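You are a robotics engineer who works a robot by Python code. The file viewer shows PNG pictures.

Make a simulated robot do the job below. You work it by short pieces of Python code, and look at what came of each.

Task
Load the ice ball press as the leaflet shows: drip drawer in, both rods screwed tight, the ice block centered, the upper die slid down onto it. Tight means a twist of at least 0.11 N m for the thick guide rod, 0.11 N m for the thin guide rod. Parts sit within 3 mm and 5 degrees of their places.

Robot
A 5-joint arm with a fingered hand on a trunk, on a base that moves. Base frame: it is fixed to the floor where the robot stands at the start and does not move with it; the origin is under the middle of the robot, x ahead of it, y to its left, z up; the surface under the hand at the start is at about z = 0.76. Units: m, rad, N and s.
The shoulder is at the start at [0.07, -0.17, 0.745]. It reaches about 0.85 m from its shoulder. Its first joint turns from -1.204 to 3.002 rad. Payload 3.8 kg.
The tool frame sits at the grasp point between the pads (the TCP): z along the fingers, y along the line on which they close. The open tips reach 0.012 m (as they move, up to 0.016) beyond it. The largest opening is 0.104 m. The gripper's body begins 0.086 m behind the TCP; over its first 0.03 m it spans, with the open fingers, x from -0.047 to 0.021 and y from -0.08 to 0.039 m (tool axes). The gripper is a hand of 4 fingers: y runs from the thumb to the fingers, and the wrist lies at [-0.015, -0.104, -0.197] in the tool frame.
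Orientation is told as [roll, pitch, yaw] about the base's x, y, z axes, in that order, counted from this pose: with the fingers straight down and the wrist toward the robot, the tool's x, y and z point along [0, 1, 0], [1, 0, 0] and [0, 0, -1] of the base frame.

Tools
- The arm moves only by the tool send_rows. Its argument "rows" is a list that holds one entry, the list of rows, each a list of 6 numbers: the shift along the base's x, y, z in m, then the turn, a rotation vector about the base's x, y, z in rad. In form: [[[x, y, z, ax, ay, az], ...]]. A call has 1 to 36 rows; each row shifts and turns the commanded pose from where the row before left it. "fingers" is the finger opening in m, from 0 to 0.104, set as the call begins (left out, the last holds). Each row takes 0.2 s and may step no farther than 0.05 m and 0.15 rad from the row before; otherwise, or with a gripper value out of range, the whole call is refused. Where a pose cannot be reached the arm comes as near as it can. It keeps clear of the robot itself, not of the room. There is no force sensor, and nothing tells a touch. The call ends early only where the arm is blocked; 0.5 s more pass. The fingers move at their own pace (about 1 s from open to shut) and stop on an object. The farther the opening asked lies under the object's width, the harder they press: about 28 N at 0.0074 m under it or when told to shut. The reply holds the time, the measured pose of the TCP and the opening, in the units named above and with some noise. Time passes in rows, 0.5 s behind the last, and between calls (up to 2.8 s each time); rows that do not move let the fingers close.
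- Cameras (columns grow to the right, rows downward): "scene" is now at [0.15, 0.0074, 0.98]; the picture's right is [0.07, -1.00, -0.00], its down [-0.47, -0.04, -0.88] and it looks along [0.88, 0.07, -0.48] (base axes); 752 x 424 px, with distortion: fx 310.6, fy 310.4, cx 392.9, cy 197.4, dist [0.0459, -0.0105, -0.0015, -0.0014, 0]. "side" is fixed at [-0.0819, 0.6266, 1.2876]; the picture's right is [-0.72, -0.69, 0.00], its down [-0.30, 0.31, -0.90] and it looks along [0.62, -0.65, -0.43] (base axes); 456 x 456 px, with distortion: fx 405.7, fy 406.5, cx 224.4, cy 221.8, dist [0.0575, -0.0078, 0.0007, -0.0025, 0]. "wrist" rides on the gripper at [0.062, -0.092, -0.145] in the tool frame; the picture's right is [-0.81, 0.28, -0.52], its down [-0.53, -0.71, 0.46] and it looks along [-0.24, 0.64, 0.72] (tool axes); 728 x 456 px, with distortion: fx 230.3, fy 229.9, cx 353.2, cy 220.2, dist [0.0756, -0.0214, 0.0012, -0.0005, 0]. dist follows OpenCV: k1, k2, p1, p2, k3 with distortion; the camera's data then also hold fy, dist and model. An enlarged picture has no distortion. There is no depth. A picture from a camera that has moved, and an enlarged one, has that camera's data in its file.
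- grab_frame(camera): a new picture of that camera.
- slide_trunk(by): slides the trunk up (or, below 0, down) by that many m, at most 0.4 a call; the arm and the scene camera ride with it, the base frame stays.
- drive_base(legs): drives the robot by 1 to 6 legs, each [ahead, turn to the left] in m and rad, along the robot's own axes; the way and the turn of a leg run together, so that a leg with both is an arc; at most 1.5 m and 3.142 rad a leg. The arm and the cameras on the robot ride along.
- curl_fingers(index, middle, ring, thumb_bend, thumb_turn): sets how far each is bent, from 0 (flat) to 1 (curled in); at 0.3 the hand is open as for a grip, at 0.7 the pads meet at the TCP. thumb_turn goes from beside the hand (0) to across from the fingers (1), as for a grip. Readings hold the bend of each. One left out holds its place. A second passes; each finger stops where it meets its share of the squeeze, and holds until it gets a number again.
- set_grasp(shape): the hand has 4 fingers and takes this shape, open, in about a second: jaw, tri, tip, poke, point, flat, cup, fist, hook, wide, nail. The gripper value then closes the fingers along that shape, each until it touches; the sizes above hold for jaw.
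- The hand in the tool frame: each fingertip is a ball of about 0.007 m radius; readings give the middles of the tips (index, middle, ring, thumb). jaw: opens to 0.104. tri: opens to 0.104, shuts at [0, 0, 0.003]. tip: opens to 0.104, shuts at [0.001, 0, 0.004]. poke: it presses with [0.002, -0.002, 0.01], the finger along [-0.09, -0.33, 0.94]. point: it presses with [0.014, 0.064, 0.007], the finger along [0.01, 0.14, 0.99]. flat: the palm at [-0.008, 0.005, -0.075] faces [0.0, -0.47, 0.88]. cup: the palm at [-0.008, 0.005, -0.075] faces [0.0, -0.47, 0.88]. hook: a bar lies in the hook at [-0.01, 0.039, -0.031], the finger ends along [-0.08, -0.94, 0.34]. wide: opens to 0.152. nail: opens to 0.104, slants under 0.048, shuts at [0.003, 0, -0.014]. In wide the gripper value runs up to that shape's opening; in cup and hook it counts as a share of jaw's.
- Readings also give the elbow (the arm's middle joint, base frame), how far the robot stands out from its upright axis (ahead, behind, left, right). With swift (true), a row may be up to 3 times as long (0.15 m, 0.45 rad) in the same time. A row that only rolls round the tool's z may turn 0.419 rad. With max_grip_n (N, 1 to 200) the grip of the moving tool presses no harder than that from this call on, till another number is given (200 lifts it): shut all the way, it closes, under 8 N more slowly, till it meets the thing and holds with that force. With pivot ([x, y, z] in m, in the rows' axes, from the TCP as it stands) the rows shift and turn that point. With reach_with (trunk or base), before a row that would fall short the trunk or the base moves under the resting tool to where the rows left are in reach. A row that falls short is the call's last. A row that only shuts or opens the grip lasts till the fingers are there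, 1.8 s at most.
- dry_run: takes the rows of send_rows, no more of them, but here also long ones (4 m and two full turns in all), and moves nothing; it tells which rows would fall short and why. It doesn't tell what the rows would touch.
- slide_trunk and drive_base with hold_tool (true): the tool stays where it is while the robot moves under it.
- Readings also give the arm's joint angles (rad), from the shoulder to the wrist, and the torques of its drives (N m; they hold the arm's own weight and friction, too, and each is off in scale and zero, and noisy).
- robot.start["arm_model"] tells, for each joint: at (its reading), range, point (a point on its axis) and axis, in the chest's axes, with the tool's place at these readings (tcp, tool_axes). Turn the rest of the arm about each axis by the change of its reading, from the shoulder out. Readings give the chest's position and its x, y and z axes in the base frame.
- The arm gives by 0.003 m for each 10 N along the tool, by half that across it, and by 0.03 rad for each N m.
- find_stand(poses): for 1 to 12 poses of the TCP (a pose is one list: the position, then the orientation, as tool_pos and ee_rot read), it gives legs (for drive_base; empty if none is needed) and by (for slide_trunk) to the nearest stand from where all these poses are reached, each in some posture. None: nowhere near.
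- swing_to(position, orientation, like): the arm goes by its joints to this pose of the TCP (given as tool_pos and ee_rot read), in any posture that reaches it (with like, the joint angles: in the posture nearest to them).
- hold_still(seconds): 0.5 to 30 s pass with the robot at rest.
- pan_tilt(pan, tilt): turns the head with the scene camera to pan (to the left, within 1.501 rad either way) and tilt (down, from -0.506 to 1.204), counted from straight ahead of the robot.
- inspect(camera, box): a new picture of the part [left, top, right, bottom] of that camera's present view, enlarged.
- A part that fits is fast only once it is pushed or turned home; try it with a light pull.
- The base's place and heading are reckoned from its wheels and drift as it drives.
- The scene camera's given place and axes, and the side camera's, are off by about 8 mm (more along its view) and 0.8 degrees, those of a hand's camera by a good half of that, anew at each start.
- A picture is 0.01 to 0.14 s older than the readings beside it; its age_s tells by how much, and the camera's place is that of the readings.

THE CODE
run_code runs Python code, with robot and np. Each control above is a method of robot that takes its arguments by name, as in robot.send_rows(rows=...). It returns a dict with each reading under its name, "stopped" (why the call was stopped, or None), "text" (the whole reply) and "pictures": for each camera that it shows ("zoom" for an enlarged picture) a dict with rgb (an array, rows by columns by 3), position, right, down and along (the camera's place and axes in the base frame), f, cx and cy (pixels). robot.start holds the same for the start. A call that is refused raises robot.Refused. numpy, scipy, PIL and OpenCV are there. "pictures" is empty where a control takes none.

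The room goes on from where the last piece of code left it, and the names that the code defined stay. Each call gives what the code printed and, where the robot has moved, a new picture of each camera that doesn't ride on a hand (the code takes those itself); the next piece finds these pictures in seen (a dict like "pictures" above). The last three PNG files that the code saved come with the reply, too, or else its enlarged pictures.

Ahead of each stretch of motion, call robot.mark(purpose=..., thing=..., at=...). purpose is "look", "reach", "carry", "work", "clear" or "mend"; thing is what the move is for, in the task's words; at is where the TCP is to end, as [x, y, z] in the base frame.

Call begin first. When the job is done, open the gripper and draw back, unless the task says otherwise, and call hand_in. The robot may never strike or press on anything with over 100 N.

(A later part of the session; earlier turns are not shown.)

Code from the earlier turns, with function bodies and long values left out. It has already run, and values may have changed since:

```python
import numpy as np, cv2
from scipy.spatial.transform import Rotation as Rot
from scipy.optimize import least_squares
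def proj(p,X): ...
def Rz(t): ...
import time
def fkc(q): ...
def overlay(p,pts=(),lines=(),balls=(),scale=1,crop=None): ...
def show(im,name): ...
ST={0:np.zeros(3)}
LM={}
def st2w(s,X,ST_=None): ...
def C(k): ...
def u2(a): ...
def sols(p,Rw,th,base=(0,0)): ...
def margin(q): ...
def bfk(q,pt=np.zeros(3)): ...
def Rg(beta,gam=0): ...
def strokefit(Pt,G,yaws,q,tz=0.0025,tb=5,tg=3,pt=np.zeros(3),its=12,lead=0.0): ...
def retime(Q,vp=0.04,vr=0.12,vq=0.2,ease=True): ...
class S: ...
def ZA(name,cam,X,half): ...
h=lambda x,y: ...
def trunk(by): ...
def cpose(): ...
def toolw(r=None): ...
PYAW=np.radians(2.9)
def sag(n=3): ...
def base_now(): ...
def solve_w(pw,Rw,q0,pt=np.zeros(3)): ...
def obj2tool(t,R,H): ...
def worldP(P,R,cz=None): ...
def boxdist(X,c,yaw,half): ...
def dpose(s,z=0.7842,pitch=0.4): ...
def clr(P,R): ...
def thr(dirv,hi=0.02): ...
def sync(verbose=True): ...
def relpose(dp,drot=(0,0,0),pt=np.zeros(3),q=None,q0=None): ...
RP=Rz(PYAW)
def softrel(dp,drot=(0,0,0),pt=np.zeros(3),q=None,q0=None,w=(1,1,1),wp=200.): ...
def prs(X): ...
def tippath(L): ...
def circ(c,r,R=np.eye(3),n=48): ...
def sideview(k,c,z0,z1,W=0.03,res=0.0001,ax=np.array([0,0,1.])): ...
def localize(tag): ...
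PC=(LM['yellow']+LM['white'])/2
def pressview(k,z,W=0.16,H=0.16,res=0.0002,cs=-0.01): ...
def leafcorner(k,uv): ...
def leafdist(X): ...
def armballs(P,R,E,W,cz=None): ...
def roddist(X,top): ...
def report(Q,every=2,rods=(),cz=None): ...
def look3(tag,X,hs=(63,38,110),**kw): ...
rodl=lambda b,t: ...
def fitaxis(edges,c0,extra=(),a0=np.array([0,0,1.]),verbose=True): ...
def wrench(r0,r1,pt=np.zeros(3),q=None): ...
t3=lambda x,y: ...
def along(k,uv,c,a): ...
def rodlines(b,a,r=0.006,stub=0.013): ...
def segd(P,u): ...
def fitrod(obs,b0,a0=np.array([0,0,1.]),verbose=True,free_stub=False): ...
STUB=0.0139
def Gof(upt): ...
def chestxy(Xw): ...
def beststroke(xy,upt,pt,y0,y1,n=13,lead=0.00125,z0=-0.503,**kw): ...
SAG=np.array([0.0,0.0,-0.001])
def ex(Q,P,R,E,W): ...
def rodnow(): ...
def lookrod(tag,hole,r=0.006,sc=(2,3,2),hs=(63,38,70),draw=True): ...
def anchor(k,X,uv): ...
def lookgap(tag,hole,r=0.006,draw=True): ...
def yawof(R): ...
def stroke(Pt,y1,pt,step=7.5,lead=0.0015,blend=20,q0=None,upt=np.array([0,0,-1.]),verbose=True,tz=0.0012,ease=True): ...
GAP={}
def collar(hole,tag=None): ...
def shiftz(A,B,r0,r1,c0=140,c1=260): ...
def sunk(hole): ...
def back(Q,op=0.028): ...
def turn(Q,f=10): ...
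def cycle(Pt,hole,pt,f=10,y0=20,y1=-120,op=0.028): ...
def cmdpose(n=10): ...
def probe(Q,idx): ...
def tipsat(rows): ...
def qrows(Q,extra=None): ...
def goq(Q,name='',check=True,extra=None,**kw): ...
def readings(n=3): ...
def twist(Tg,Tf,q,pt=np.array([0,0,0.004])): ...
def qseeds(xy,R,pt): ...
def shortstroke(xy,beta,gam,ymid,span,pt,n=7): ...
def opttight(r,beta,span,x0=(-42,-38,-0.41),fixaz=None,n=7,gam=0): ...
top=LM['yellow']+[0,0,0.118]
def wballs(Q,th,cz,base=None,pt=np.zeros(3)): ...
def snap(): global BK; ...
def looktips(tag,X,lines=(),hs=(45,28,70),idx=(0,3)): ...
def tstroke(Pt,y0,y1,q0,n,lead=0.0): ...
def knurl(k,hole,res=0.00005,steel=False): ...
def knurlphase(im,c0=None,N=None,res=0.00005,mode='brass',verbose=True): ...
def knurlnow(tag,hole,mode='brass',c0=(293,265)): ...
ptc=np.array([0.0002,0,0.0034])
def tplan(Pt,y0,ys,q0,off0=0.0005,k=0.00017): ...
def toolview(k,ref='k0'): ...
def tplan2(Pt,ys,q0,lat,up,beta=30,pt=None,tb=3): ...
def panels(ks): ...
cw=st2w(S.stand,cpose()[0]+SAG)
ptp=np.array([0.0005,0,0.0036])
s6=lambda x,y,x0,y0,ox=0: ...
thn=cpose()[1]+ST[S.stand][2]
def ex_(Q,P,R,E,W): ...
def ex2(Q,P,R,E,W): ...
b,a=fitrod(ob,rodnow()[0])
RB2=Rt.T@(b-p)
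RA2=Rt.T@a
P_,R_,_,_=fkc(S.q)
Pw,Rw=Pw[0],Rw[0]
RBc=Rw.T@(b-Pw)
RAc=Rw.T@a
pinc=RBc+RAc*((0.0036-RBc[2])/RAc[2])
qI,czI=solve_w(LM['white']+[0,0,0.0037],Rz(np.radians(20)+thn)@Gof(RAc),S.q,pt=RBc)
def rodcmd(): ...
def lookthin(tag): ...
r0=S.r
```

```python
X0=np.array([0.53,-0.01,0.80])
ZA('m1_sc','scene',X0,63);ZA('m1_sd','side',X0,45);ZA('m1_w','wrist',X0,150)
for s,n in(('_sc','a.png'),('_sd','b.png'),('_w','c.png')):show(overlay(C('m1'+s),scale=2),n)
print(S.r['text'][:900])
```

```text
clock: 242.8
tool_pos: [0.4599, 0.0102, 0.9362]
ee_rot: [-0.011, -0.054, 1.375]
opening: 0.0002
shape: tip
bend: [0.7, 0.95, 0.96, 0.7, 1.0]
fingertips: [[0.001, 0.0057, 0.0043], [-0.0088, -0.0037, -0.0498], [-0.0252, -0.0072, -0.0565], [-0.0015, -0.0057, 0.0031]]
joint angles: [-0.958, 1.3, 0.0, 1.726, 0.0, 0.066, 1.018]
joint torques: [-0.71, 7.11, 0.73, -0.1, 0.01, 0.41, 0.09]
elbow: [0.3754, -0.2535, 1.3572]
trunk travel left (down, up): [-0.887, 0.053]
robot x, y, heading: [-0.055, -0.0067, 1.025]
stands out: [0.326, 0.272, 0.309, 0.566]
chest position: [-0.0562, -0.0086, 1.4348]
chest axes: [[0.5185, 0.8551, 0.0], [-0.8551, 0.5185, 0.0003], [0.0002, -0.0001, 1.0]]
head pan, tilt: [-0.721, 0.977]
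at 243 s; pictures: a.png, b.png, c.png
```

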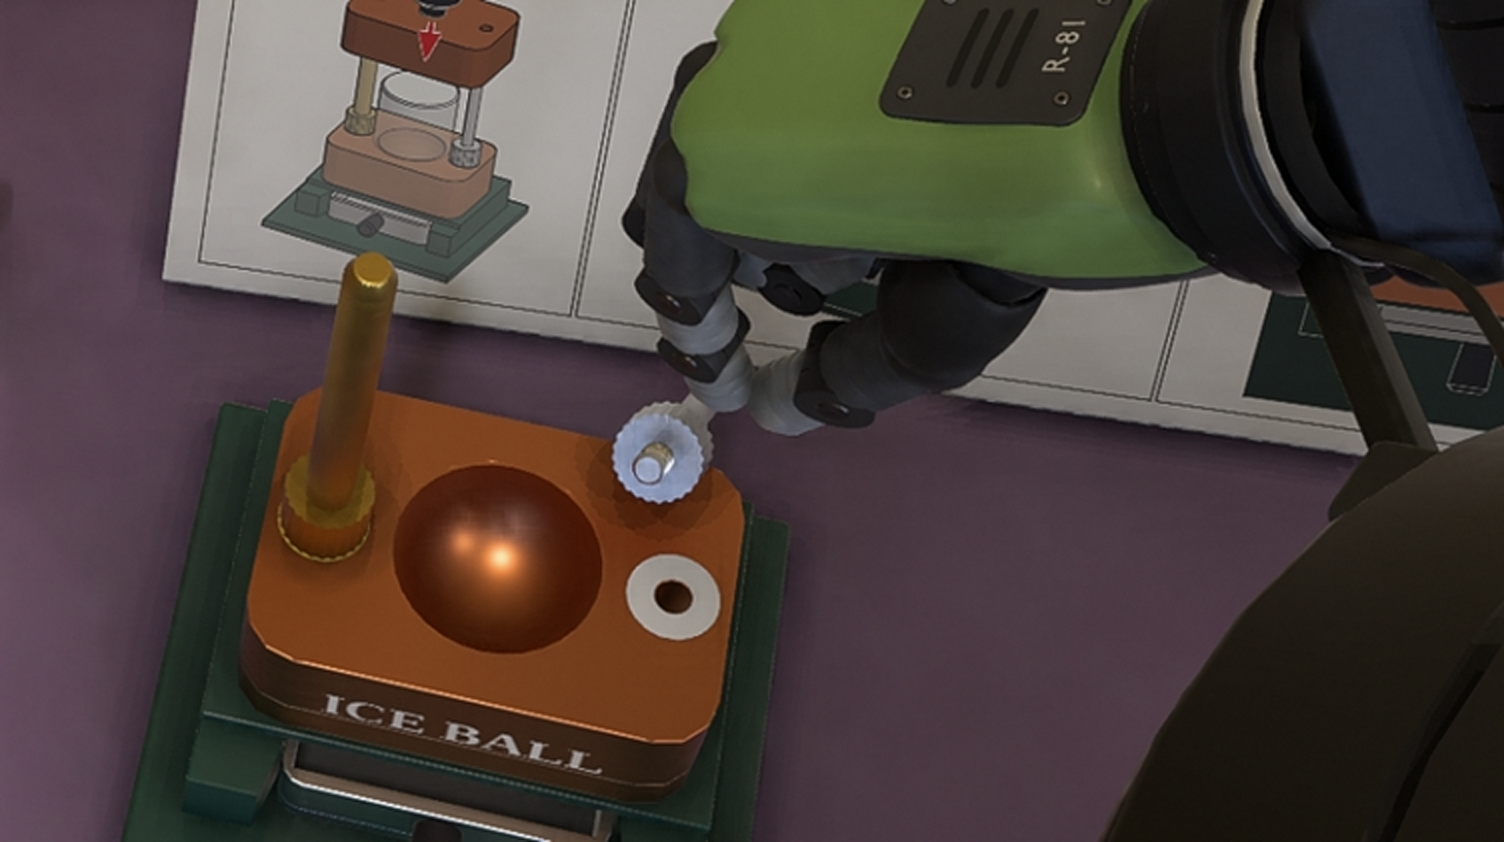

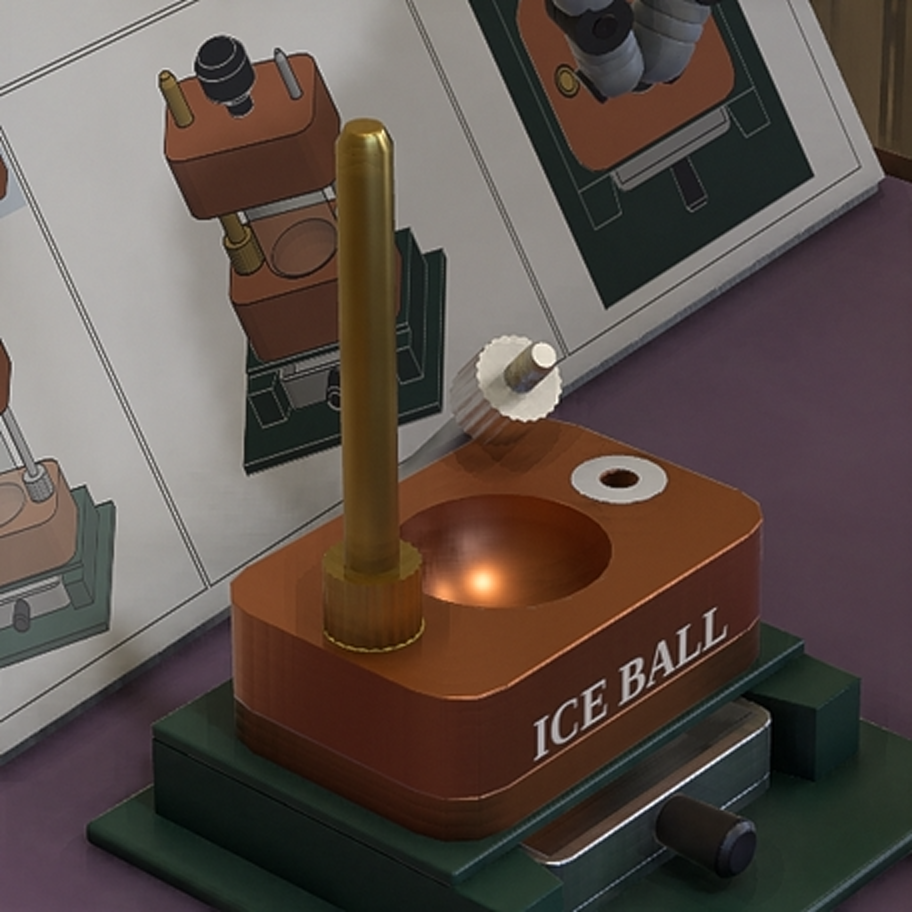

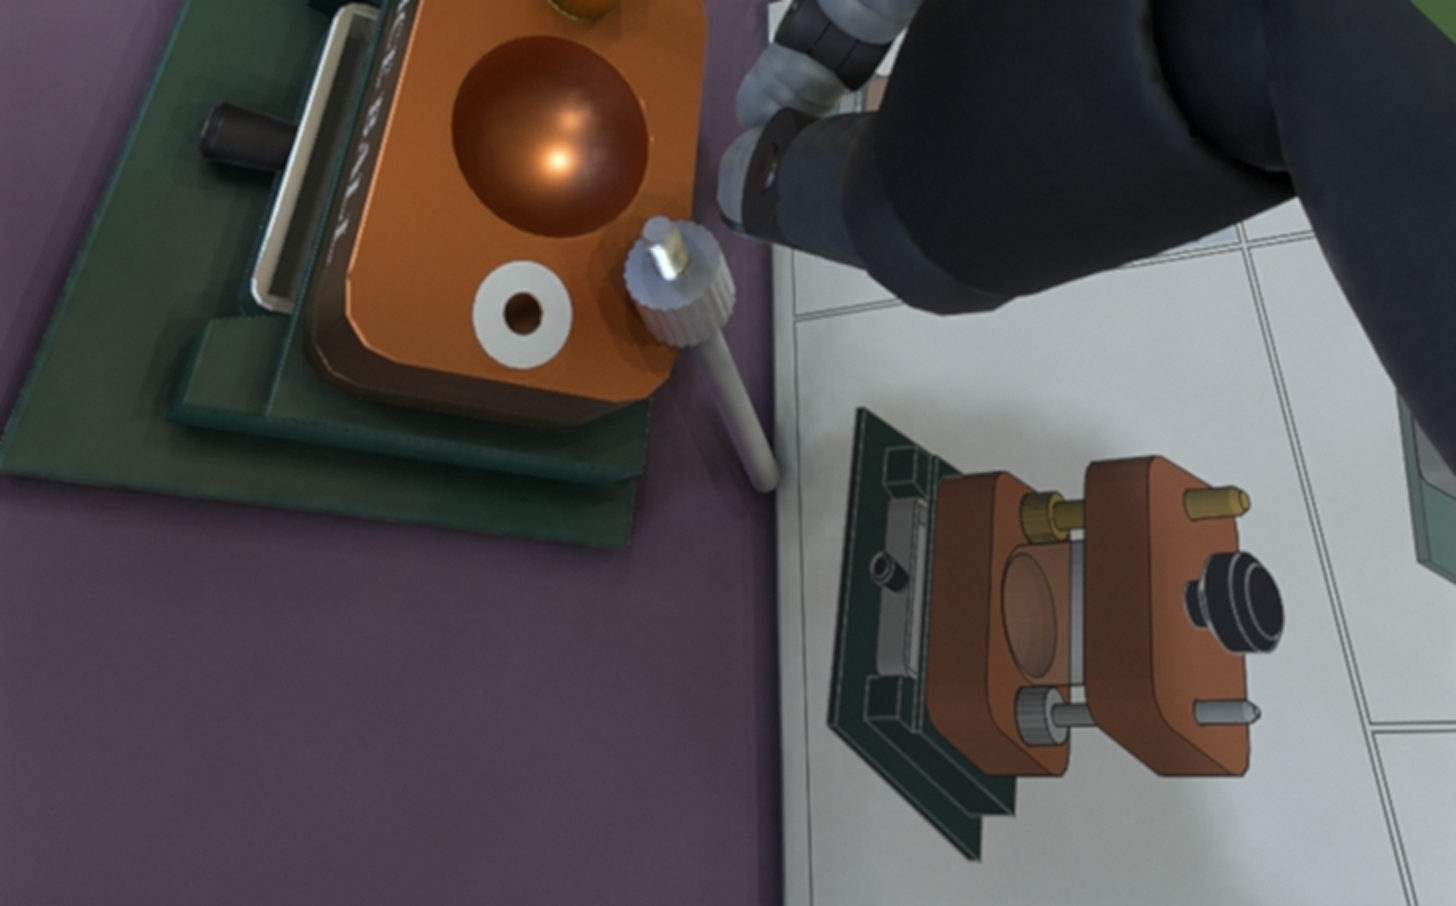

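```python
ob=[('m1_sc',h(657,459),0.0),('m1_sc',h(649,466),-STUB),('m1_sd',h(520,378),0.0),('m1_sd',h(543,356),-STUB),('u7_w',h(988,408),0.0),('u7_w',h(952,315),-STUB),('m1_w',h(767,486),0.116),
    ('u7_sc',h(692,293),0.0),('u7_sc',h(676,310),-STUB)]
def fl(v):
    d=v[3:]/np.linalg.norm(v[3:]);return np.r_[np.concatenate([(proj(C(k),v[:3]+s*d)[0]-uv)*(0.3 if k!='u7_w' else 0.2) for k,uv,s in ob]),(v[2]+0.118*d[2]-0.7640)*1000,np.linalg.norm(v[3:])-1]
s=least_squares(fl,[0.485,0.015,0.845,0.7,-0.1,-0.7]);bF=s.x[:3];dF=s.x[3:]/np.linalg.norm(s.x[3:]);print(s.fun.round(1),bF,dF,'tip',bF+0.118*dF,'collar mid',bF+0.008*dF,'az %.1f el %.1f'%(np.degrees(np.arctan2(dF[1],dF[0])),np.degrees(np.arcsin(dF[2]))))
LF=rodlines(bF,dF,0.004,STUB)
for s_,n in(('_sc','a.png'),('_sd','b.png'),('_w','c.png')):show(overlay(C('m1'+s_),scale=2,lines=LF),n)
for n in LM:
    if n[:4] in('plat','roof','rail'):print(n,LM[n],(RP.T@(LM[n]-PC)).round(4))
```

```text
[ 0.5  0.   0.2  0.7 -0.8 -0.1 -0.8 -0.1  0.2 -0.9  0.1 -0.2  0.3  0.2  0.6  0.3  0.5  0.6 -0.3 -0. ] [0.4854 0.0154 0.8485] [ 0.6741 -0.171  -0.7186] tip [ 0.5649 -0.0048  0.7637] collar mid [0.4908 0.014  0.8428] az -14.2 el -45.9
plateBL [0.5162 0.1226 0.7643] [ 0.0596  0.0733 -0.0622]
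plateBR [ 0.5241 -0.0246  0.7643] [ 0.06   -0.0741 -0.0622]
plateFL [0.3723 0.116  0.7643] [-0.0845  0.0741 -0.0621]
plateFR [ 0.3803 -0.0325  0.7643] [-0.084  -0.0746 -0.0621]
railLbotouter [0.401  0.1052 0.7671] [-0.0563  0.0618 -0.0594]
railLtopinner [0.4029 0.0874 0.7854] [-0.0554  0.0439 -0.041 ]
railLtopouter [0.4015 0.1049 0.7856] [-0.0559  0.0615 -0.0408]
railRbotinner [ 0.4064 -0.0015  0.7669] [-0.0563 -0.0451 -0.0595]
railRtopinner [ 0.4073 -0.0012  0.7856] [-0.0554 -0.0448 -0.0408]
railRtopouter [ 0.408  -0.0186  0.7855] [-0.0556 -0.0622 -0.0409]
roofBL [0.5073 0.1091 0.7893] [ 0.0501  0.0603 -0.0371]
roofBR [ 0.5137 -0.0118  0.7894] [ 0.0503 -0.0608 -0.037 ]
roofFL [0.4181 0.1051 0.7895] [-0.0392  0.0609 -0.037 ]
roofFR [ 0.4243 -0.0172  0.7894] [-0.0392 -0.0616 -0.037 ]
at 243 s; pictures: a.png, b.png, c.png
```

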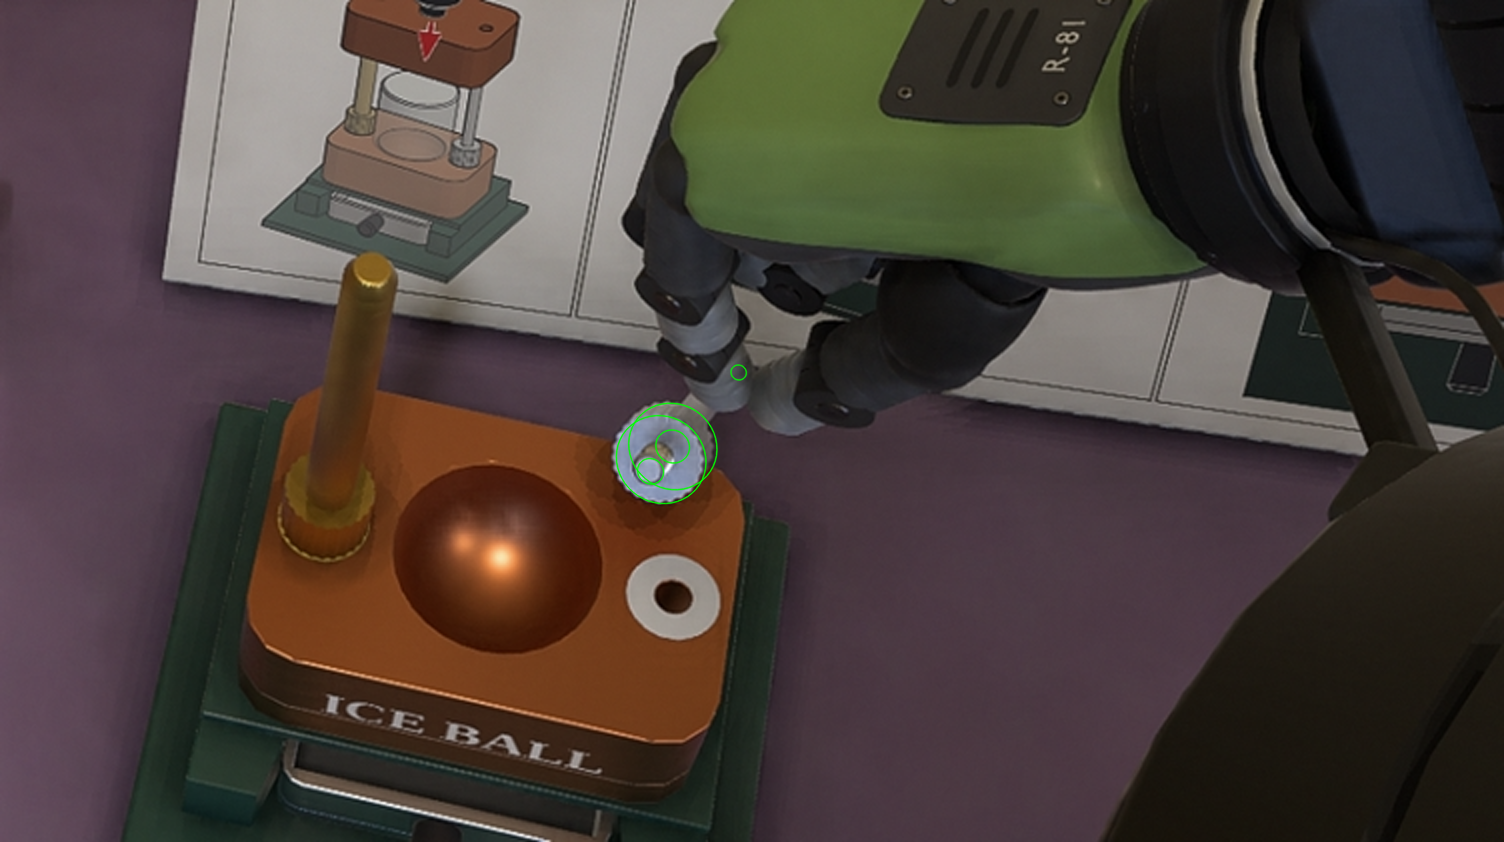

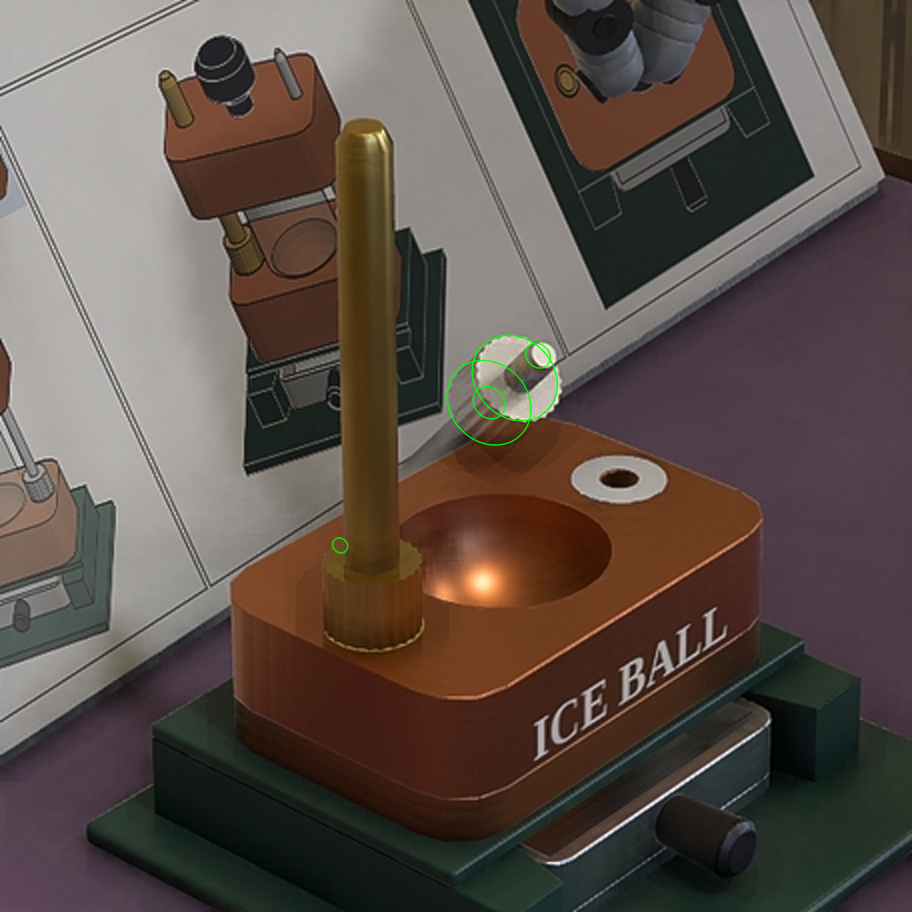

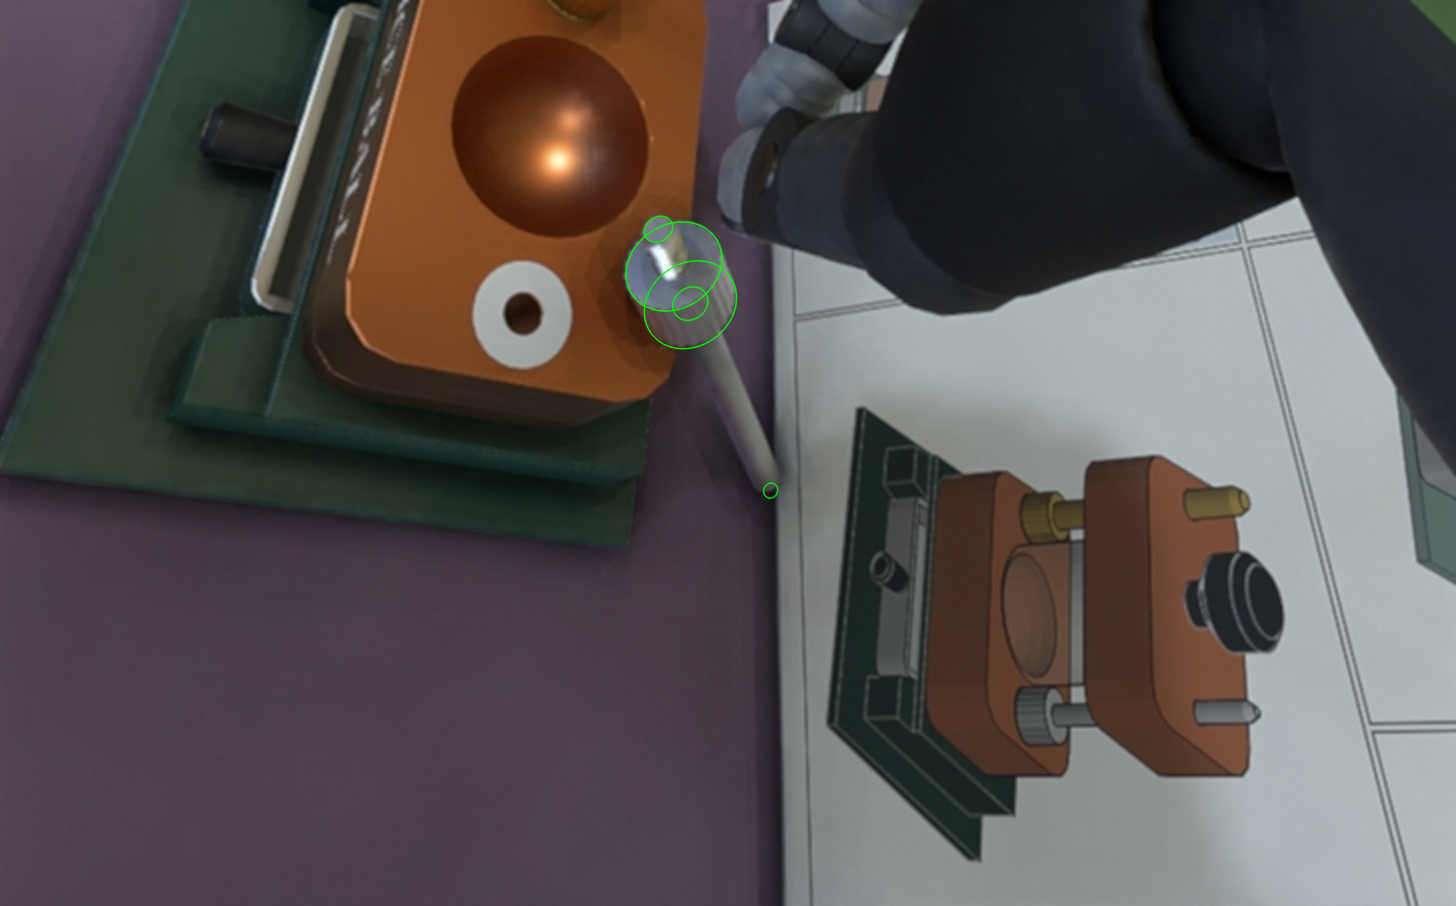

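```python
def handballs(w=0.03,shape='tip'):
    a=w/2*1000
    ix=0 if shape=='tip' else 9
    B=[(ix,a+7,3.5,7.3),(ix,a+15,-11,8),(ix+3,a/2+28,-36,9),(ix/2+6,38,-72,13),(0,-a-7,3,7.8),(0,-a-13,-14,9),(0,-a/2-28,-45,12),(0,-45,-78,17),(-26,22,-40,9),(-26,-2,-40,9),(-30,35,-75,14)]
    B+=[(-9,22,-34,9),(-9,-2,-34,9)] if shape=='tip' else [(-9,a+7,3.5,7.3),(-9,a+15,-11,8),(-9,a/2+28,-36,9)]
    B+=[(-12,10,-105,34),(-12,-30,-115,36),(-15,-65,-145,42),(-15,-104,-197,52),(66,-98,-152,22),(30,-100,-170,18)]
    return np.array(B)/1000
def envdist(X,skip=()):
    """distance of points to the furniture and things"""
    D={'table':X[...,2]-0.7615,'leaf':leafdist(X),
       'plate':boxdist(X,np.r_[(PC+RP@[-0.012,0,0])[:2],0.763],PYAW,np.array([0.0725,0.0745,0.0025])),
       'roof':boxdist(X,np.r_[(PC+RP@[-0.003,0,0])[:2],0.776],PYAW,np.array([0.0535,0.062,0.0135])),
       'die':boxdist(X,np.r_[PC[:2],0.807],PYAW,np.array([0.038,0.0555,0.019])),
       'thick':roddist(X,top)-0.006,'ice':roddist(X,LM['icetop'])-0.028,
       'stand':boxdist(X,np.array([0.535,0.25,0.774]),np.radians(10),np.array([0.021,0.052,0.012]))}
    return {k:v for k,v in D.items() if k not in skip}
def clear(Q,th,cz,HB,base=None,skip=()):
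    P,R,_,E,W=bfk(np.atleast_2d(Q));c=np.r_[cw[:2] if base is None else base[:2],cz+SAG[2]];Rb=Rz(th)
    Pw=P@Rb.T+c;Rw=Rb@R;Ew=E@Rb.T+c;Ww=W@Rb.T+c
    X=np.concatenate([Pw[:,None]+np.einsum('nij,kj->nki',Rw,HB[:,:3]),np.stack([Ww+(Ew-Ww)*f for f in(0.25,0.5,0.75,1)],1)],1);r=np.r_[HB[:,3],0.045,0.05,0.055,0.06]
    return {k:(v-r) for k,v in envdist(X,skip).items()}
def worst(D):
    k=min(D,key=lambda k:D[k].min());return round(float(D[k].min()),4),k,int(D[k].min(0).argmin())
cw=st2w(S.stand,cpose()[0]+SAG);thn=cpose()[1]+ST[S.stand][2]
def graspR(d,beta,t):
    """tool axes for a rod direction d; t turns about the rod (t=0: closing line level, along up x d)"""
    y0=np.cross([0,0,1.],d);y0/=np.linalg.norm(y0);y=Rot.from_rotvec(d*np.radians(t)).apply(y0);n=np.cross(y,d);b=np.radians(beta)
    x=np.sin(b)*d-np.cos(b)*n;z=np.cross(x,y);assert abs(z@d+np.cos(b))<1e-6;return np.c_[x,y,z]
HT=handballs(0.024,'tri');res=[]
t0=time.time()
for beta in(-105,-90,-75,75,90,105):
  for t in range(0,360,15):
    Rw=graspR(dF,beta,t)
    if Rw[2,2]>-0.1:continue
    for s_ in(0.04,0.055):
      p=bF+s_*dF-Rw@ptp
      for thd in(43,58,73):
        for q,cz in sols(p-SAG,Rw,np.radians(thd),cw[:2]):
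          if 0.56<cz<1.47:
            w_=worst(clear(q,np.radians(thd),cz,HT));res.append((w_,beta,t,s_,thd,q.round(2),round(cz,3)))
res.sort(key=lambda r:-r[0][0]);print(time.time()-t0,len(res))
for r in res[:14]:print(r)
```

```text
2.328134775161743 154
((0.0069, 'die', 4), -105, 15, 0.055, 43, array([-0.68,  1.74,  1.54,  0.76,  1.85]), np.float64(1.097))
((0.0069, 'die', 4), -105, 15, 0.055, 58, array([-0.82,  1.37,  1.26,  0.85,  1.61]), np.float64(1.225))
((0.0069, 'die', 4), -105, 15, 0.055, 73, array([-0.82,  1.07,  0.87,  1.07,  1.49]), np.float64(1.297))
((0.0068, 'die', 4), -105, 15, 0.055, 43, array([-0.03,  2.26,  1.14,  1.45,  2.63]), np.float64(0.649))
((0.0055, 'leaf', 10), -105, 0, 0.055, 43, array([-0.23,  2.3 ,  1.1 ,  1.6 ,  2.46]), np.float64(0.712))
((0.0055, 'leaf', 10), -105, 0, 0.055, 43, array([-0.76,  1.99,  1.45,  0.94,  1.92]), np.float64(1.067))
((0.0055, 'leaf', 10), -105, 0, 0.055, 58, array([-0.96,  1.62,  1.26,  0.92,  1.69]), np.float64(1.2))
((0.0054, 'leaf', 10), -105, 0, 0.055, 73, array([-1.01,  1.29,  1.  ,  1.05,  1.57]), np.float64(1.263))
((0.0036, 'die', 4), -105, 30, 0.055, 43, array([-0.61,  1.46,  1.57,  0.63,  1.73]), np.float64(1.131))
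((0.0036, 'die', 4), -105, 30, 0.055, 58, array([-0.67,  1.1 ,  1.17,  0.85,  1.5 ]), np.float64(1.261))
((0.0036, 'die', 4), -105, 30, 0.055, 73, array([-0.57,  0.85,  0.58,  1.21,  1.4 ]), np.float64(1.335))
((0.0018, 'leaf', 10), -105, 345, 0.055, 43, array([-0.44,  2.4 ,  1.01,  1.75,  2.31]), np.float64(0.753))
((0.0018, 'leaf', 10), -105, 345, 0.055, 43, array([-0.86,  2.21,  1.33,  1.14,  1.94]), np.float64(1.047))
((0.0018, 'leaf', 10), -105, 345, 0.055, 58, array([-1.1 ,  1.84,  1.21,  1.03,  1.73]), np.float64(1.185))
at 243 s; pictures: none, as the robot has not moved
```

```python
HP=handballs(0.018,'tip')
pc_=LM['white']+[0,0,0.0037+0.008]
for thd in(58.2,43.4,30,73):
  print('heading',thd)
  for beta in(-60,-50,30,40,50):
    out=[]
    for y in range(-180,180,15):
      Rw=Rz(np.radians(y))@Rg(beta,0)
      for q,cz in sols(pc_-Rw@ptc-SAG,Rw,np.radians(thd),cw[:2]):
        if 0.8<cz<1.47 and margin(q)>0.05:
          w_=worst(clear(q,np.radians(thd),cz,HP))
          if w_[0]>0.002:out.append('%d:%.3f(q2 %.1f)'%(y,cz,q[1]))
    print(' beta',beta,' '.join(out))
```

```text
heading 58.2
 beta -60 -180:1.222(q2 1.5) 120:1.404(q2 0.7) 135:1.345(q2 0.9) 150:1.300(q2 1.1) 165:1.260(q2 1.3)
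 beta -50 105:1.461(q2 0.6) 120:1.383(q2 0.8) 135:1.340(q2 1.1) 150:1.305(q2 1.3) 165:1.273(q2 1.4)
 beta 30 -45:1.219(q2 1.1) 15:1.440(q2 0.7) 30:1.373(q2 1.0) 45:1.336(q2 1.2) 60:1.306(q2 1.4) 75:1.277(q2 1.5) 90:1.251(q2 1.7)
 beta 40 15:1.432(q2 0.7) 30:1.362(q2 1.0) 45:1.317(q2 1.2) 60:1.278(q2 1.4) 75:1.242(q2 1.5) 90:1.211(q2 1.7)
 beta 50 15:1.419(q2 0.7) 30:1.346(q2 0.9) 45:1.293(q2 1.2) 60:1.246(q2 1.4) 75:1.202(q2 1.5) 90:1.163(q2 1.7)
heading 43.4
 beta -60 -180:1.126(q2 1.8) -165:0.820(q2 2.0) -165:1.079(q2 2.0) 105:1.308(q2 0.7) 120:1.268(q2 1.0) 135:1.241(q2 1.3) 150:1.210(q2 1.5) 165:1.171(q2 1.6)
 beta -50 -180:1.153(q2 1.9) -165:0.801(q2 2.2) -165:1.128(q2 2.1) 90:1.337(q2 0.6) 105:1.272(q2 1.0) 120:1.258(q2 1.2) 135:1.241(q2 1.4) 150:1.217(q2 1.6) 165:1.186(q2 1.8)
 beta 30 -30:1.188(q2 0.9) -15:1.181(q2 1.5) -15:1.234(q2 1.0) 0:1.245(q2 1.2) 15:1.253(q2 1.3) 30:1.248(q2 1.5) 45:1.232(q2 1.6) 60:1.208(q2 1.7) 75:1.177(q2 1.9) 90:1.143(q2 2.0) 105:1.110(q2 2.2) 120:0.821(q2 2.4) 120:1.094(q2 2.3) 135:1.114(q2 2.4)
 beta 40 0:1.315(q2 0.8) 15:1.268(q2 1.2) 30:1.243(q2 1.4) 45:1.213(q2 1.6) 60:1.176(q2 1.7) 75:1.131(q2 1.9) 90:1.078(q2 2.0) 105:0.873(q2 2.2) 105:1.016(q2 2.2)
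 beta 50 0:1.341(q2 0.7) 15:1.271(q2 1.1) 30:1.230(q2 1.3) 45:1.188(q2 1.5) 60:1.137(q2 1.7) 75:1.073(q2 1.9) 90:0.894(q2 2.1) 90:0.955(q2 2.1)
heading 30
 beta -60 120:1.109(q2 1.5) 135:1.099(q2 1.6) 150:1.052(q2 1.8)
 beta -50 105:1.076(q2 1.7) 120:1.104(q2 1.7) 135:1.094(q2 1.8) 150:0.837(q2 2.1) 150:1.046(q2 2.0)
 beta 30 -15:1.361(q2 0.3) 0:1.105(q2 2.2) 15:1.112(q2 2.0) 30:1.107(q2 2.0) 45:1.079(q2 2.1) 60:0.853(q2 2.3) 60:1.001(q2 2.2)
 beta 40 0:1.093(q2 1.8) 15:1.108(q2 1.8) 30:1.093(q2 1.9) 45:1.042(q2 2.0)
 beta 50 0:1.102(q2 1.5) 15:1.106(q2 1.6) 30:1.073(q2 1.8) 45:0.811(q2 2.1) 45:0.986(q2 2.0)
heading 73
 beta -60 -60:1.379(q2 0.6) 135:1.429(q2 0.7) 150:1.364(q2 0.9) 165:1.310(q2 1.0)
 beta -50 135:1.420(q2 0.8) 150:1.365(q2 1.0) 165:1.321(q2 1.1)
 beta 30 45:1.422(q2 0.9) 60:1.375(q2 1.0) 75:1.336(q2 1.2)
 beta 40 -120:1.425(q2 0.5) -60:1.232(q2 1.2) 30:1.460(q2 0.7) 45:1.394(q2 0.9) 60:1.343(q2 1.1) 75:1.300(q2 1.2)
 beta 50 30:1.431(q2 0.7) 45:1.364(q2 0.9) 60:1.308(q2 1.1) 75:1.261(q2 1.2)
at 243 s; pictures: none, as the robot has not moved
```

```python
def poses(p,Rw,thd,HB=HP,pt=None,mn=0.0005,mg=0.06):
    pt=ptc if pt is None else pt;o=[]
    for q,cz in sols(p-Rw@pt-SAG,Rw,np.radians(thd),cw[:2]):
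        if 0.75<cz<1.47 and margin(q)>mg:
            w_=worst(clear(q,np.radians(thd),cz,HB))
            if w_[0]>mn:o.append((q,cz,w_))
    return o
pm=bF+0.008*dF
for thd in(58.2,43.4):
  for t in(0,180):
    for beta in(110,120,136,150):
        bb=-beta if t==0 else beta
        Rw=graspR(dF,bb,t)
        for q,cz,w_ in poses(pm,Rw,thd,HB=handballs(0.036),mn=-0.01):print('pick',thd,t,bb,'yaw %.0f'%np.degrees(yawof(Rw)),q.round(2),round(cz,3),w_)
t0=time.time();R1=[];R2=[]
for thd in(43.4,):
  for x_,y_ in[(0.40,-0.10),(0.46,-0.10),(0.40,-0.16),(0.46,-0.16),(0.50,-0.12),(0.44,0.17),(0.36,-0.06)]:
    p=np.array([x_,y_,0.7722])
    for psi in range(-180,180,15):
        d=u2(np.radians(psi-90));pts_=p+np.outer(np.linspace(-0.022,0.11,8),d)
        if min(v.min() for v in envdist(pts_,('table',)).values())<0.02 or pts_[:,0].min()<0.33:continue
        for tl in(-46,-30):
          A=poses(p,Rz(np.radians(psi))@Rg(tl,0),thd)
          if not A:continue
          for q,cz,w_ in poses(p,Rz(np.radians(psi))@Rg(35,0),thd):R1.append((x_,y_,psi,tl,A[-1][0].round(2),round(A[-1][1],3),q.round(2),round(cz,3),w_))
          for q,cz,w_ in poses(p,Rz(np.radians(psi-180))@Rg(-53,0),thd):R2.append((x_,y_,psi,tl,A[-1][0].round(2),round(A[-1][1],3),q.round(2),round(cz,3),w_))
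print(time.time()-t0)
print('C1');[print(r) for r in R1[:40]];print('C2');[print(r) for r in R2[:30]];
```

```text
pick 58.2 0 -110 yaw 76 [-0.99  1.57  1.43  0.68  1.58] 1.274 (0.0094, 'die', 0)
pick 58.2 0 -120 yaw 76 [-1.    1.54  1.53  0.44  1.44] 1.302 (0.0095, 'die', 0)
pick 58.2 0 -136 yaw 76 [-0.97  1.44  1.71  0.05  1.19] 1.329 (0.0095, 'die', 0)
pick 58.2 0 -150 yaw 76 [-0.89  1.25  1.83 -0.26  0.86] 1.341 (0.0096, 'die', 0)
pick 58.2 180 150 yaw -104 [ 0.04  0.45  1.35 -1.93  2.77] 1.408 (-0.0093, 'thick', 15)
pick 43.4 0 -110 yaw 76 [-0.84  1.95  1.62  0.67  1.79] 1.164 (0.0094, 'die', 0)
pick 43.4 0 -120 yaw 76 [-0.87  1.93  1.73  0.42  1.66] 1.2 (0.0095, 'die', 0)
pick 43.4 0 -136 yaw 76 [-0.89  1.9   1.92 -0.    1.45] 1.227 (0.0095, 'die', 0)
pick 43.4 0 -150 yaw 76 [-0.86  1.84  2.09 -0.36  1.25] 1.222 (0.0096, 'die', 0)
pick 43.4 180 110 yaw -104 [ 0.72  0.32  0.41 -1.89  2.11] 1.39 (0.002, 'leaf', 17)
1.4561288356781006
C1
(0.4, -0.1, 75, -30, array([-0.73,  0.63,  1.74, -0.22, -0.11]), np.float64(1.356), array([-1.09,  1.66,  1.56,  0.8 ,  1.52]), np.float64(1.19), (0.0032, 'table', 4))
(0.46, -0.1, 15, -30, array([-0.41,  0.9 ,  2.37, -1.74,  0.79]), np.float64(1.142), array([-0.79,  1.03,  1.59,  0.12,  1.79]), np.float64(1.283), (0.0033, 'table', 4))
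(0.46, -0.1, 30, -30, array([-0.63,  1.1 ,  2.37, -1.43,  0.89]), np.float64(1.159), array([-0.87,  1.24,  1.57,  0.33,  1.8 ]), np.float64(1.246), (0.0033, 'table', 4))
(0.46, -0.16, 0, -30, array([-0.51,  0.93,  2.2 , -1.7 ,  1.06]), np.float64(1.193), array([-0.63,  0.75,  1.24,  0.21,  1.68]), np.float64(1.369), (0.0033, 'table', 4))
(0.46, -0.16, 15, -30, array([-0.73,  1.15,  2.26, -1.46,  1.16]), np.float64(1.19), array([-0.8 ,  1.  ,  1.37,  0.34,  1.75]), np.float64(1.306), (0.0033, 'table', 4))
(0.46, -0.16, 75, -30, array([-0.74,  0.84,  1.57, -0.04,  0.1 ]), np.float64(1.348), array([-1.08,  1.67,  1.24,  1.12,  1.53]), np.float64(1.161), (0.0032, 'table', 4))
(0.5, -0.12, 0, -30, array([-0.25,  0.84,  2.15, -1.81,  0.84]), np.float64(1.161), array([-0.65,  0.89,  1.45,  0.01,  1.82]), np.float64(1.316), (0.0033, 'table', 4))
(0.5, -0.12, 15, -30, array([-0.43,  0.92,  2.15, -1.51,  0.81]), np.float64(1.187), array([-0.78,  1.13,  1.49,  0.21,  1.88]), np.float64(1.266), (0.0033, 'table', 4))
(0.5, -0.12, 30, -46, array([-0.5 ,  1.2 ,  2.42, -1.69,  0.71]), np.float64(1.085), array([-0.84,  1.31,  1.44,  0.45,  1.87]), np.float64(1.229), (0.0033, 'table', 4))
(0.5, -0.12, 30, -30, array([-0.62,  1.08,  2.16, -1.23,  0.86]), np.float64(1.196), array([-0.84,  1.31,  1.44,  0.45,  1.87]), np.float64(1.229), (0.0033, 'table', 4))
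(0.36, -0.06, 75, -30, array([-0.71,  0.46,  1.82, -0.3 , -0.28]), np.float64(1.361), array([-1.08,  1.66,  1.75,  0.6 ,  1.53]), np.float64(1.192), (0.0032, 'table', 4))
C2
(0.46, -0.1, -90, -30, array([ 0.39,  0.42,  0.69, -1.84,  1.83]), np.float64(1.37), array([-0.5 ,  0.5 ,  1.23,  0.33, -0.64]), np.float64(1.398), (0.0035, 'table', 4))
(0.4, -0.16, 90, -46, array([-0.66,  0.54,  1.24,  0.41, -0.53]), np.float64(1.411), array([ 0.5 ,  0.47,  0.28, -1.86,  1.53]), np.float64(1.352), (0.0035, 'table', 4))
(0.4, -0.16, 90, -30, array([-0.91,  0.89,  1.65,  0.13, -0.05]), np.float64(1.337), array([ 0.5 ,  0.47,  0.28, -1.86,  1.53]), np.float64(1.352), (0.0035, 'table', 4))
(0.46, -0.16, -90, -30, array([ 0.45,  0.47,  0.39, -1.59,  1.78]), np.float64(1.401), array([-0.5 ,  0.55,  1.03,  0.54, -0.6 ]), np.float64(1.412), (0.0035, 'table', 4))
(0.46, -0.16, -75, -30, array([ 0.14,  0.52,  1.11, -1.92,  1.63]), np.float64(1.343), array([-0.74,  0.8 ,  1.33,  0.56, -0.49]), np.float64(1.33), (0.0035, 'table', 4))
at 243 s; pictures: none, as the robot has not moved
```

```python
for beta in(-95,-88,-82,-76,-70):
  o=[]
  for t in range(-30,50,10):
    Rw=graspR(dF,beta,t)
    for thd in(43.4,58.2,73):
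      for q,cz,w_ in poses(pm,Rw,thd,HB=handballs(0.034),mn=-0.02):
        D=clear(q,np.radians(thd),cz,handballs(0.034));o.append((w_[0],'t %d th %d cz %.2f'%(t,thd,cz),q.round(2).tolist(),'leaf %.3f die %.3f'%(D['leaf'].min(),D['die'].min())))
  o.sort(key=lambda r:-r[0]);print(beta);[print('   ',r) for r in o[:6]]
for thd in(58.2,43.4,73,88):
  print('heading',thd)
  for beta in(-88,-82,-76):
    out=[]
    for y in range(-180,180,15):
      Rw=Rz(np.radians(y))@Rg(beta,0)
      for q,cz,w_ in poses(pc_,Rw,thd,mn=-0.01):out.append('%d:%.3f(%.3f %s)'%(y,cz,w_[0],w_[1]))
    print(' beta',beta,' '.join(out))
```

```text
-95
    (0.0093, 't 0 th 43 cz 0.77', [-0.16, 2.2, 1.27, 1.55, 2.58], 'leaf 0.037 die 0.009')
    (0.0093, 't 0 th 43 cz 1.08', [-0.72, 1.95, 1.49, 1.05, 2.04], 'leaf 0.036 die 0.009')
    (0.0093, 't 0 th 58 cz 1.22', [-0.95, 1.59, 1.28, 1.04, 1.79], 'leaf 0.036 die 0.009')
    (0.0093, 't 0 th 73 cz 1.28', [-1.01, 1.28, 1.02, 1.17, 1.66], 'leaf 0.036 die 0.009')
    (0.0065, 't -10 th 43 cz 0.81', [-0.32, 2.26, 1.24, 1.62, 2.46], 'leaf 0.023 die 0.007')
    (0.0065, 't -10 th 43 cz 1.05', [-0.76, 2.1, 1.42, 1.19, 2.08], 'leaf 0.023 die 0.006')
-88
    (0.0093, 't 0 th 43 cz 0.82', [-0.22, 2.1, 1.32, 1.51, 2.58], 'leaf 0.016 die 0.009')
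    (0.0093, 't 0 th 43 cz 1.02', [-0.61, 1.95, 1.43, 1.23, 2.2], 'leaf 0.016 die 0.009')
    (0.0093, 't 0 th 58 cz 1.19', [-0.91, 1.59, 1.22, 1.19, 1.89], 'leaf 0.016 die 0.009')
    (0.0093, 't 0 th 73 cz 1.25', [-0.98, 1.29, 0.95, 1.33, 1.76], 'leaf 0.016 die 0.009')
    (0.0063, 't 10 th 43 cz 1.06', [-0.61, 1.78, 1.49, 1.08, 2.11], 'leaf 0.031 die 0.006')
    (0.0063, 't 10 th 58 cz 1.20', [-0.83, 1.44, 1.22, 1.14, 1.83], 'leaf 0.031 die 0.006')
-82
    (0.0063, 't 10 th 43 cz 0.78', [-0.05, 1.98, 1.36, 1.44, 2.73], 'leaf 0.013 die 0.006')
    (0.0063, 't 10 th 43 cz 1.01', [-0.52, 1.78, 1.45, 1.2, 2.25], 'leaf 0.012 die 0.006')
    (0.0063, 't 10 th 58 cz 1.18', [-0.79, 1.44, 1.18, 1.26, 1.93], 'leaf 0.012 die 0.006')
    (0.0063, 't 10 th 73 cz 1.25', [-0.84, 1.16, 0.83, 1.45, 1.8], 'leaf 0.012 die 0.006')
    (0.0035, 't 20 th 43 cz 1.06', [-0.52, 1.6, 1.49, 1.08, 2.13], 'leaf 0.027 die 0.003')
    (0.0035, 't 20 th 58 cz 1.20', [-0.71, 1.28, 1.15, 1.23, 1.86], 'leaf 0.027 die 0.003')
-76
    (0.0034, 't 20 th 43 cz 1.02', [-0.44, 1.59, 1.46, 1.18, 2.26], 'leaf 0.009 die 0.003')
    (0.0034, 't 20 th 58 cz 1.18', [-0.67, 1.28, 1.11, 1.34, 1.95], 'leaf 0.009 die 0.003')
    (0.0034, 't 20 th 73 cz 1.24', [-0.67, 1.03, 0.66, 1.6, 1.83], 'leaf 0.009 die 0.003')
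    (0.0008, 't 30 th 43 cz 1.07', [-0.45, 1.41, 1.47, 1.09, 2.13], 'leaf 0.023 die 0.001')
    (0.0008, 't 30 th 58 cz 1.20', [-0.59, 1.12, 1.05, 1.34, 1.87], 'leaf 0.023 die 0.001')
    (0.0008, 't 30 th 73 cz 1.26', [-0.52, 0.91, 0.48, 1.69, 1.78], 'leaf 0.023 die 0.001')
-70
    (0.0007, 't 30 th 43 cz 1.04', [-0.38, 1.4, 1.44, 1.17, 2.24], 'leaf 0.006 die 0.001')
    (0.0007, 't 30 th 58 cz 1.18', [-0.54, 1.12, 1.01, 1.43, 1.96], 'leaf 0.006 die 0.001')
    (0.0007, 't 30 th 73 cz 1.24', [-0.48, 0.92, 0.42, 1.8, 1.87], 'leaf 0.006 die 0.001')
    (-0.0017, 't 40 th 43 cz 1.08', [-0.37, 1.22, 1.42, 1.14, 2.1], 'leaf 0.018 die -0.002')
    (-0.0017, 't 40 th 58 cz 1.21', [-0.44, 0.97, 0.9, 1.47, 1.88], 'leaf 0.018 die -0.002')
    (-0.0017, 't 40 th 73 cz 1.25', [-0.3, 0.84, 0.15, 1.95, 1.83], 'leaf 0.018 die -0.002')
heading 58.2
 beta -88 -180:1.152(-0.005 table) 120:1.413(-0.005 table) 135:1.332(-0.005 table) 150:1.267(-0.005 table) 165:1.209(-0.005 table)
 beta -82 -180:1.167(0.005 die) 120:1.420(0.005 die) 135:1.339(0.005 die) 150:1.277(0.005 die) 165:1.221(0.005 die)
 beta -76 -180:1.183(0.005 die) 120:1.422(0.005 die) 135:1.343(0.005 die) 150:1.285(0.005 die) 165:1.233(0.005 die)
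heading 43.4
 beta -88 -180:1.041(-0.005 table) 105:1.370(-0.005 table) 120:1.275(-0.005 table) 135:1.221(-0.005 table) 150:1.172(-0.005 table) 165:1.115(-0.005 table)
 beta -82 -180:1.059(0.005 die) 105:1.367(0.005 die) 120:1.278(0.005 die) 135:1.229(0.005 die) 150:1.182(0.005 die) 165:1.129(0.005 die)
 beta -76 -180:1.078(0.005 die) 105:1.358(0.005 die) 120:1.278(0.005 die) 135:1.234(0.005 die) 150:1.192(0.005 die) 165:1.141(0.005 die)
heading 73
 beta -88 -180:1.202(-0.005 table) 150:1.329(-0.005 table) 165:1.264(-0.005 table)
 beta -82 -180:1.215(0.005 die) 135:1.403(0.005 die) 150:1.341(0.005 die) 165:1.275(0.005 die)
 beta -76 -180:1.229(0.005 die) 135:1.418(0.005 die) 150:1.350(0.005 die) 165:1.286(0.005 die)
heading 88
 beta -88 
 beta -82 
 beta -76 -180:1.245(0.005 die) -45:1.352(0.005 die) 165:1.307(0.005 die)
at 243 s; pictures: none, as the robot has not moved
```

```python
rw=np.hypot(*(LM['white']-cw)[:2]);azw=np.degrees(np.arctan2(*(LM['white']-cw)[1::-1]));print(rw,azw)
def flat(beta,span,thd,ymid,tb=4,tg=3,n=9,verbose=True):
    Rw=Rz(np.radians(ymid))@Rg(beta,0);o=[(q,cz) for q,cz in sols(pc_-Rw@ptc-SAG,Rw,np.radians(thd),cw[:2]) if 0.9<cz<1.48]
    if not o:return None
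    q0,cz=max(o,key=lambda t:t[1])
    def f(v):
        ys=np.radians(v[1]-v[0]+np.linspace(span/2,-span/2,n));Pt=rw*u2(np.radians(azw-v[0]));Pt[2]=v[2]
        q=np.zeros((n,5));b=np.zeros((n,6));m=n//2
        for order in(range(m,n),range(m,-1,-1)):
            qq=q0
            for i in order:
                a,c=strokefit(Pt,Rg(beta,0),ys[i:i+1],qq[None],pt=ptc,its=14,tz=0.0005,tb=tb,tg=tg);qq=q[i]=a[0];b[i]=c[0]
        f.o=(q,b);return np.r_[np.linalg.norm(b,axis=1)**2,30*np.maximum(0,0.06-np.array([margin(x) for x in q]))]
    s=least_squares(f,[thd,ymid,pc_[2]-cz],x_scale=[1,5,0.01],diff_step=1e-5,max_nfev=25);f(s.x);q,b=f.o
    cz=pc_[2]-s.x[2]-SAG[2]
    if verbose:print(beta,span,'heading %.1f ymid %.0f cz %.3f'%(s.x[0],s.x[1],cz),'b',(b[:,3]*tb).round(0),'g',(b[:,4]*tg).round(0),'dz %.1f'%abs(b[:,2]*0.5).max(),'margin %.2f'%min(margin(x) for x in q),worst(clear(q,np.radians(s.x[0]),cz,handballs(0.034))),q[n//2].round(2))
    return s.x,q,b
t0=time.time()
for beta in(-45,-55,-65,-80):
    for span in(50,75):flat(beta,span,38,125)
for beta in(30,36):
    for span in(75,95):flat(beta,span,43,15)
print(time.time()-t0)
```

```text
0.5160781131856466 1.4345824194484822
-45 50 heading 41.2 ymid 99 cz 1.233 b [ 2. -1. -1. -0.  1.  1.  1.  0. -2.] g [ 0. -1. -1. -0.  1.  1.  1.  0. -1.] dz 0.0 margin 0.21 (0.0046, 'die', 0) [-0.7   1.12  2.19 -0.39 -0.06]
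-45 75 heading 38.1 ymid 130 cz 1.194 b [ -9.  -6.  -2.   0.  -3. -12.  -1.   1.   4.] g [-13. -12.  -9.  -4.   4.   7.  -3.   2.   3.] dz 0.3 margin 0.20 (-0.0001, 'die', 0) [-0.78  1.62  1.97  0.31  0.09]
-55 50 heading 38.0 ymid 125 cz 1.206 b [-10. -17.   1.  10.   2.  -2.  -2.  -1.  -0.] g [-19. -14. -10.  -0.  -0.  -1.  -1.  -1.  -0.] dz 4.3 margin 0.26 (-0.0033, 'die', 0) [-0.74  1.32  2.03  0.17 -0.27]
-55 75 heading 38.0 ymid 125 cz 1.206 b [-17. -16. -17.  17.   2.  -2.  -1.   0.  -1.] g [-18. -17. -17.  -9.  -0.  -1.  -0.   0.  -0.] dz 5.1 margin 0.20 (-0.0022, 'die', 0) [-0.74  1.31  2.03  0.17 -0.28]
-65 50 heading 38.0 ymid 125 cz 1.210 b [-19. -26.  -8.  -0.   2.  -6.  -6.  -6.  -6.] g [-24. -15. -17.  -3.  -1.  -3.  -4.  -3.  -3.] dz 18.0 margin 0.25 (-0.011, 'die', 0) [-0.71  1.14  1.98  0.25 -0.52]
-65 75 heading 38.0 ymid 125 cz 1.210 b [-23. -29. -28.   9.   2.  -6.  -6.  -7.  -9.] g [-22. -17. -19. -13.  -1.  -4.  -3.  -3.  -3.] dz 4.3 margin 0.19 (-0.0044, 'die', 0) [-0.71  1.14  1.98  0.25 -0.52]
-80 50 heading 38.0 ymid 125 cz 1.208 b [-36. -33.   3. -16.  -1.  16.  31.  43.  55.] g [-19. -24. -26. -10.  -0.  -2.  -7. -13. -18.] dz 6.4 margin 0.24 (-0.0749, 'table', 16) [-0.67  0.98  1.89  0.42 -0.73]
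-80 75 heading 38.0 ymid 125 cz 1.208 b [-32. -25. -26.  -5.  -1.  24.  44.  60.  74.] g [-27. -27. -23. -10.  -0.  -5. -13. -20. -22.] dz 9.4 margin 0.20 (-0.114, 'table', 16) [-0.67  0.98  1.89  0.42 -0.73]
30 75 heading 40.6 ymid 3 cz 1.219 b [ 4. -3.  6.  1. -2. -3. -1.  0.  1.] g [ 2. -2.  0. -0.  1.  2.  2. -1. -5.] dz 0.1 margin 0.17 (0.0026, 'die', 0) [-0.72  1.29  2.21 -0.68  2.12]
30 95 heading 39.7 ymid 10 cz 1.218 b [24.  3.  1. -1. -3. -4. -2.  0.  1.] g [12. 14.  7.  1.  1.  3.  3. -1. -7.] dz 2.2 margin 0.18 (0.002, 'die', 4) [-0.73  1.36  2.15 -0.5   2.1 ]
36 75 heading 36.9 ymid 4 cz 1.194 b [16. -1. -1. -2. -4. -4. -3.  0.  1.] g [13. 10.  4.  1.  2.  2.  2. -0. -5.] dz 0.9 margin 0.13 (0.0006, 'die', 4) [-0.67  1.29  2.21 -0.54  2.15]
36 95 heading 44.4 ymid -3 cz 1.250 b [10. -0. 13.  8.  5.  4.  5.  6.  7.] g [  6.  -0.  -3.  -3.  -2.  -3.  -5.  -8. -12.] dz 0.2 margin 0.24 (0.0015, 'die', 0) [-0.74  1.2   2.18 -0.76  2.16]
59.26652812957764
at 243 s; pictures: none, as the robot has not moved
```

```python
p,Rt=toolw();HB=handballs(0.0)
bl=[(p+Rt@b_[:3],b_[3]) for b_ in HB]
ZA('m2_sc','scene',p+Rt@[0,-0.06,-0.11],110);ZA('m2_sd','side',p+Rt@[0,-0.06,-0.11],75)
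show(overlay(C('m2_sc'),scale=2,balls=bl),'a.png');show(overlay(C('m2_sd'),scale=3,balls=bl),'b.png')
show(cv2.resize(np.hstack([toolview('u5_w','u6_w'),toolview('u6_w','u6_w')]),None,fx=1.3,fy=1.3),'c.png')
```

```text
at 243 s; pictures: a.png, b.png, c.png
```

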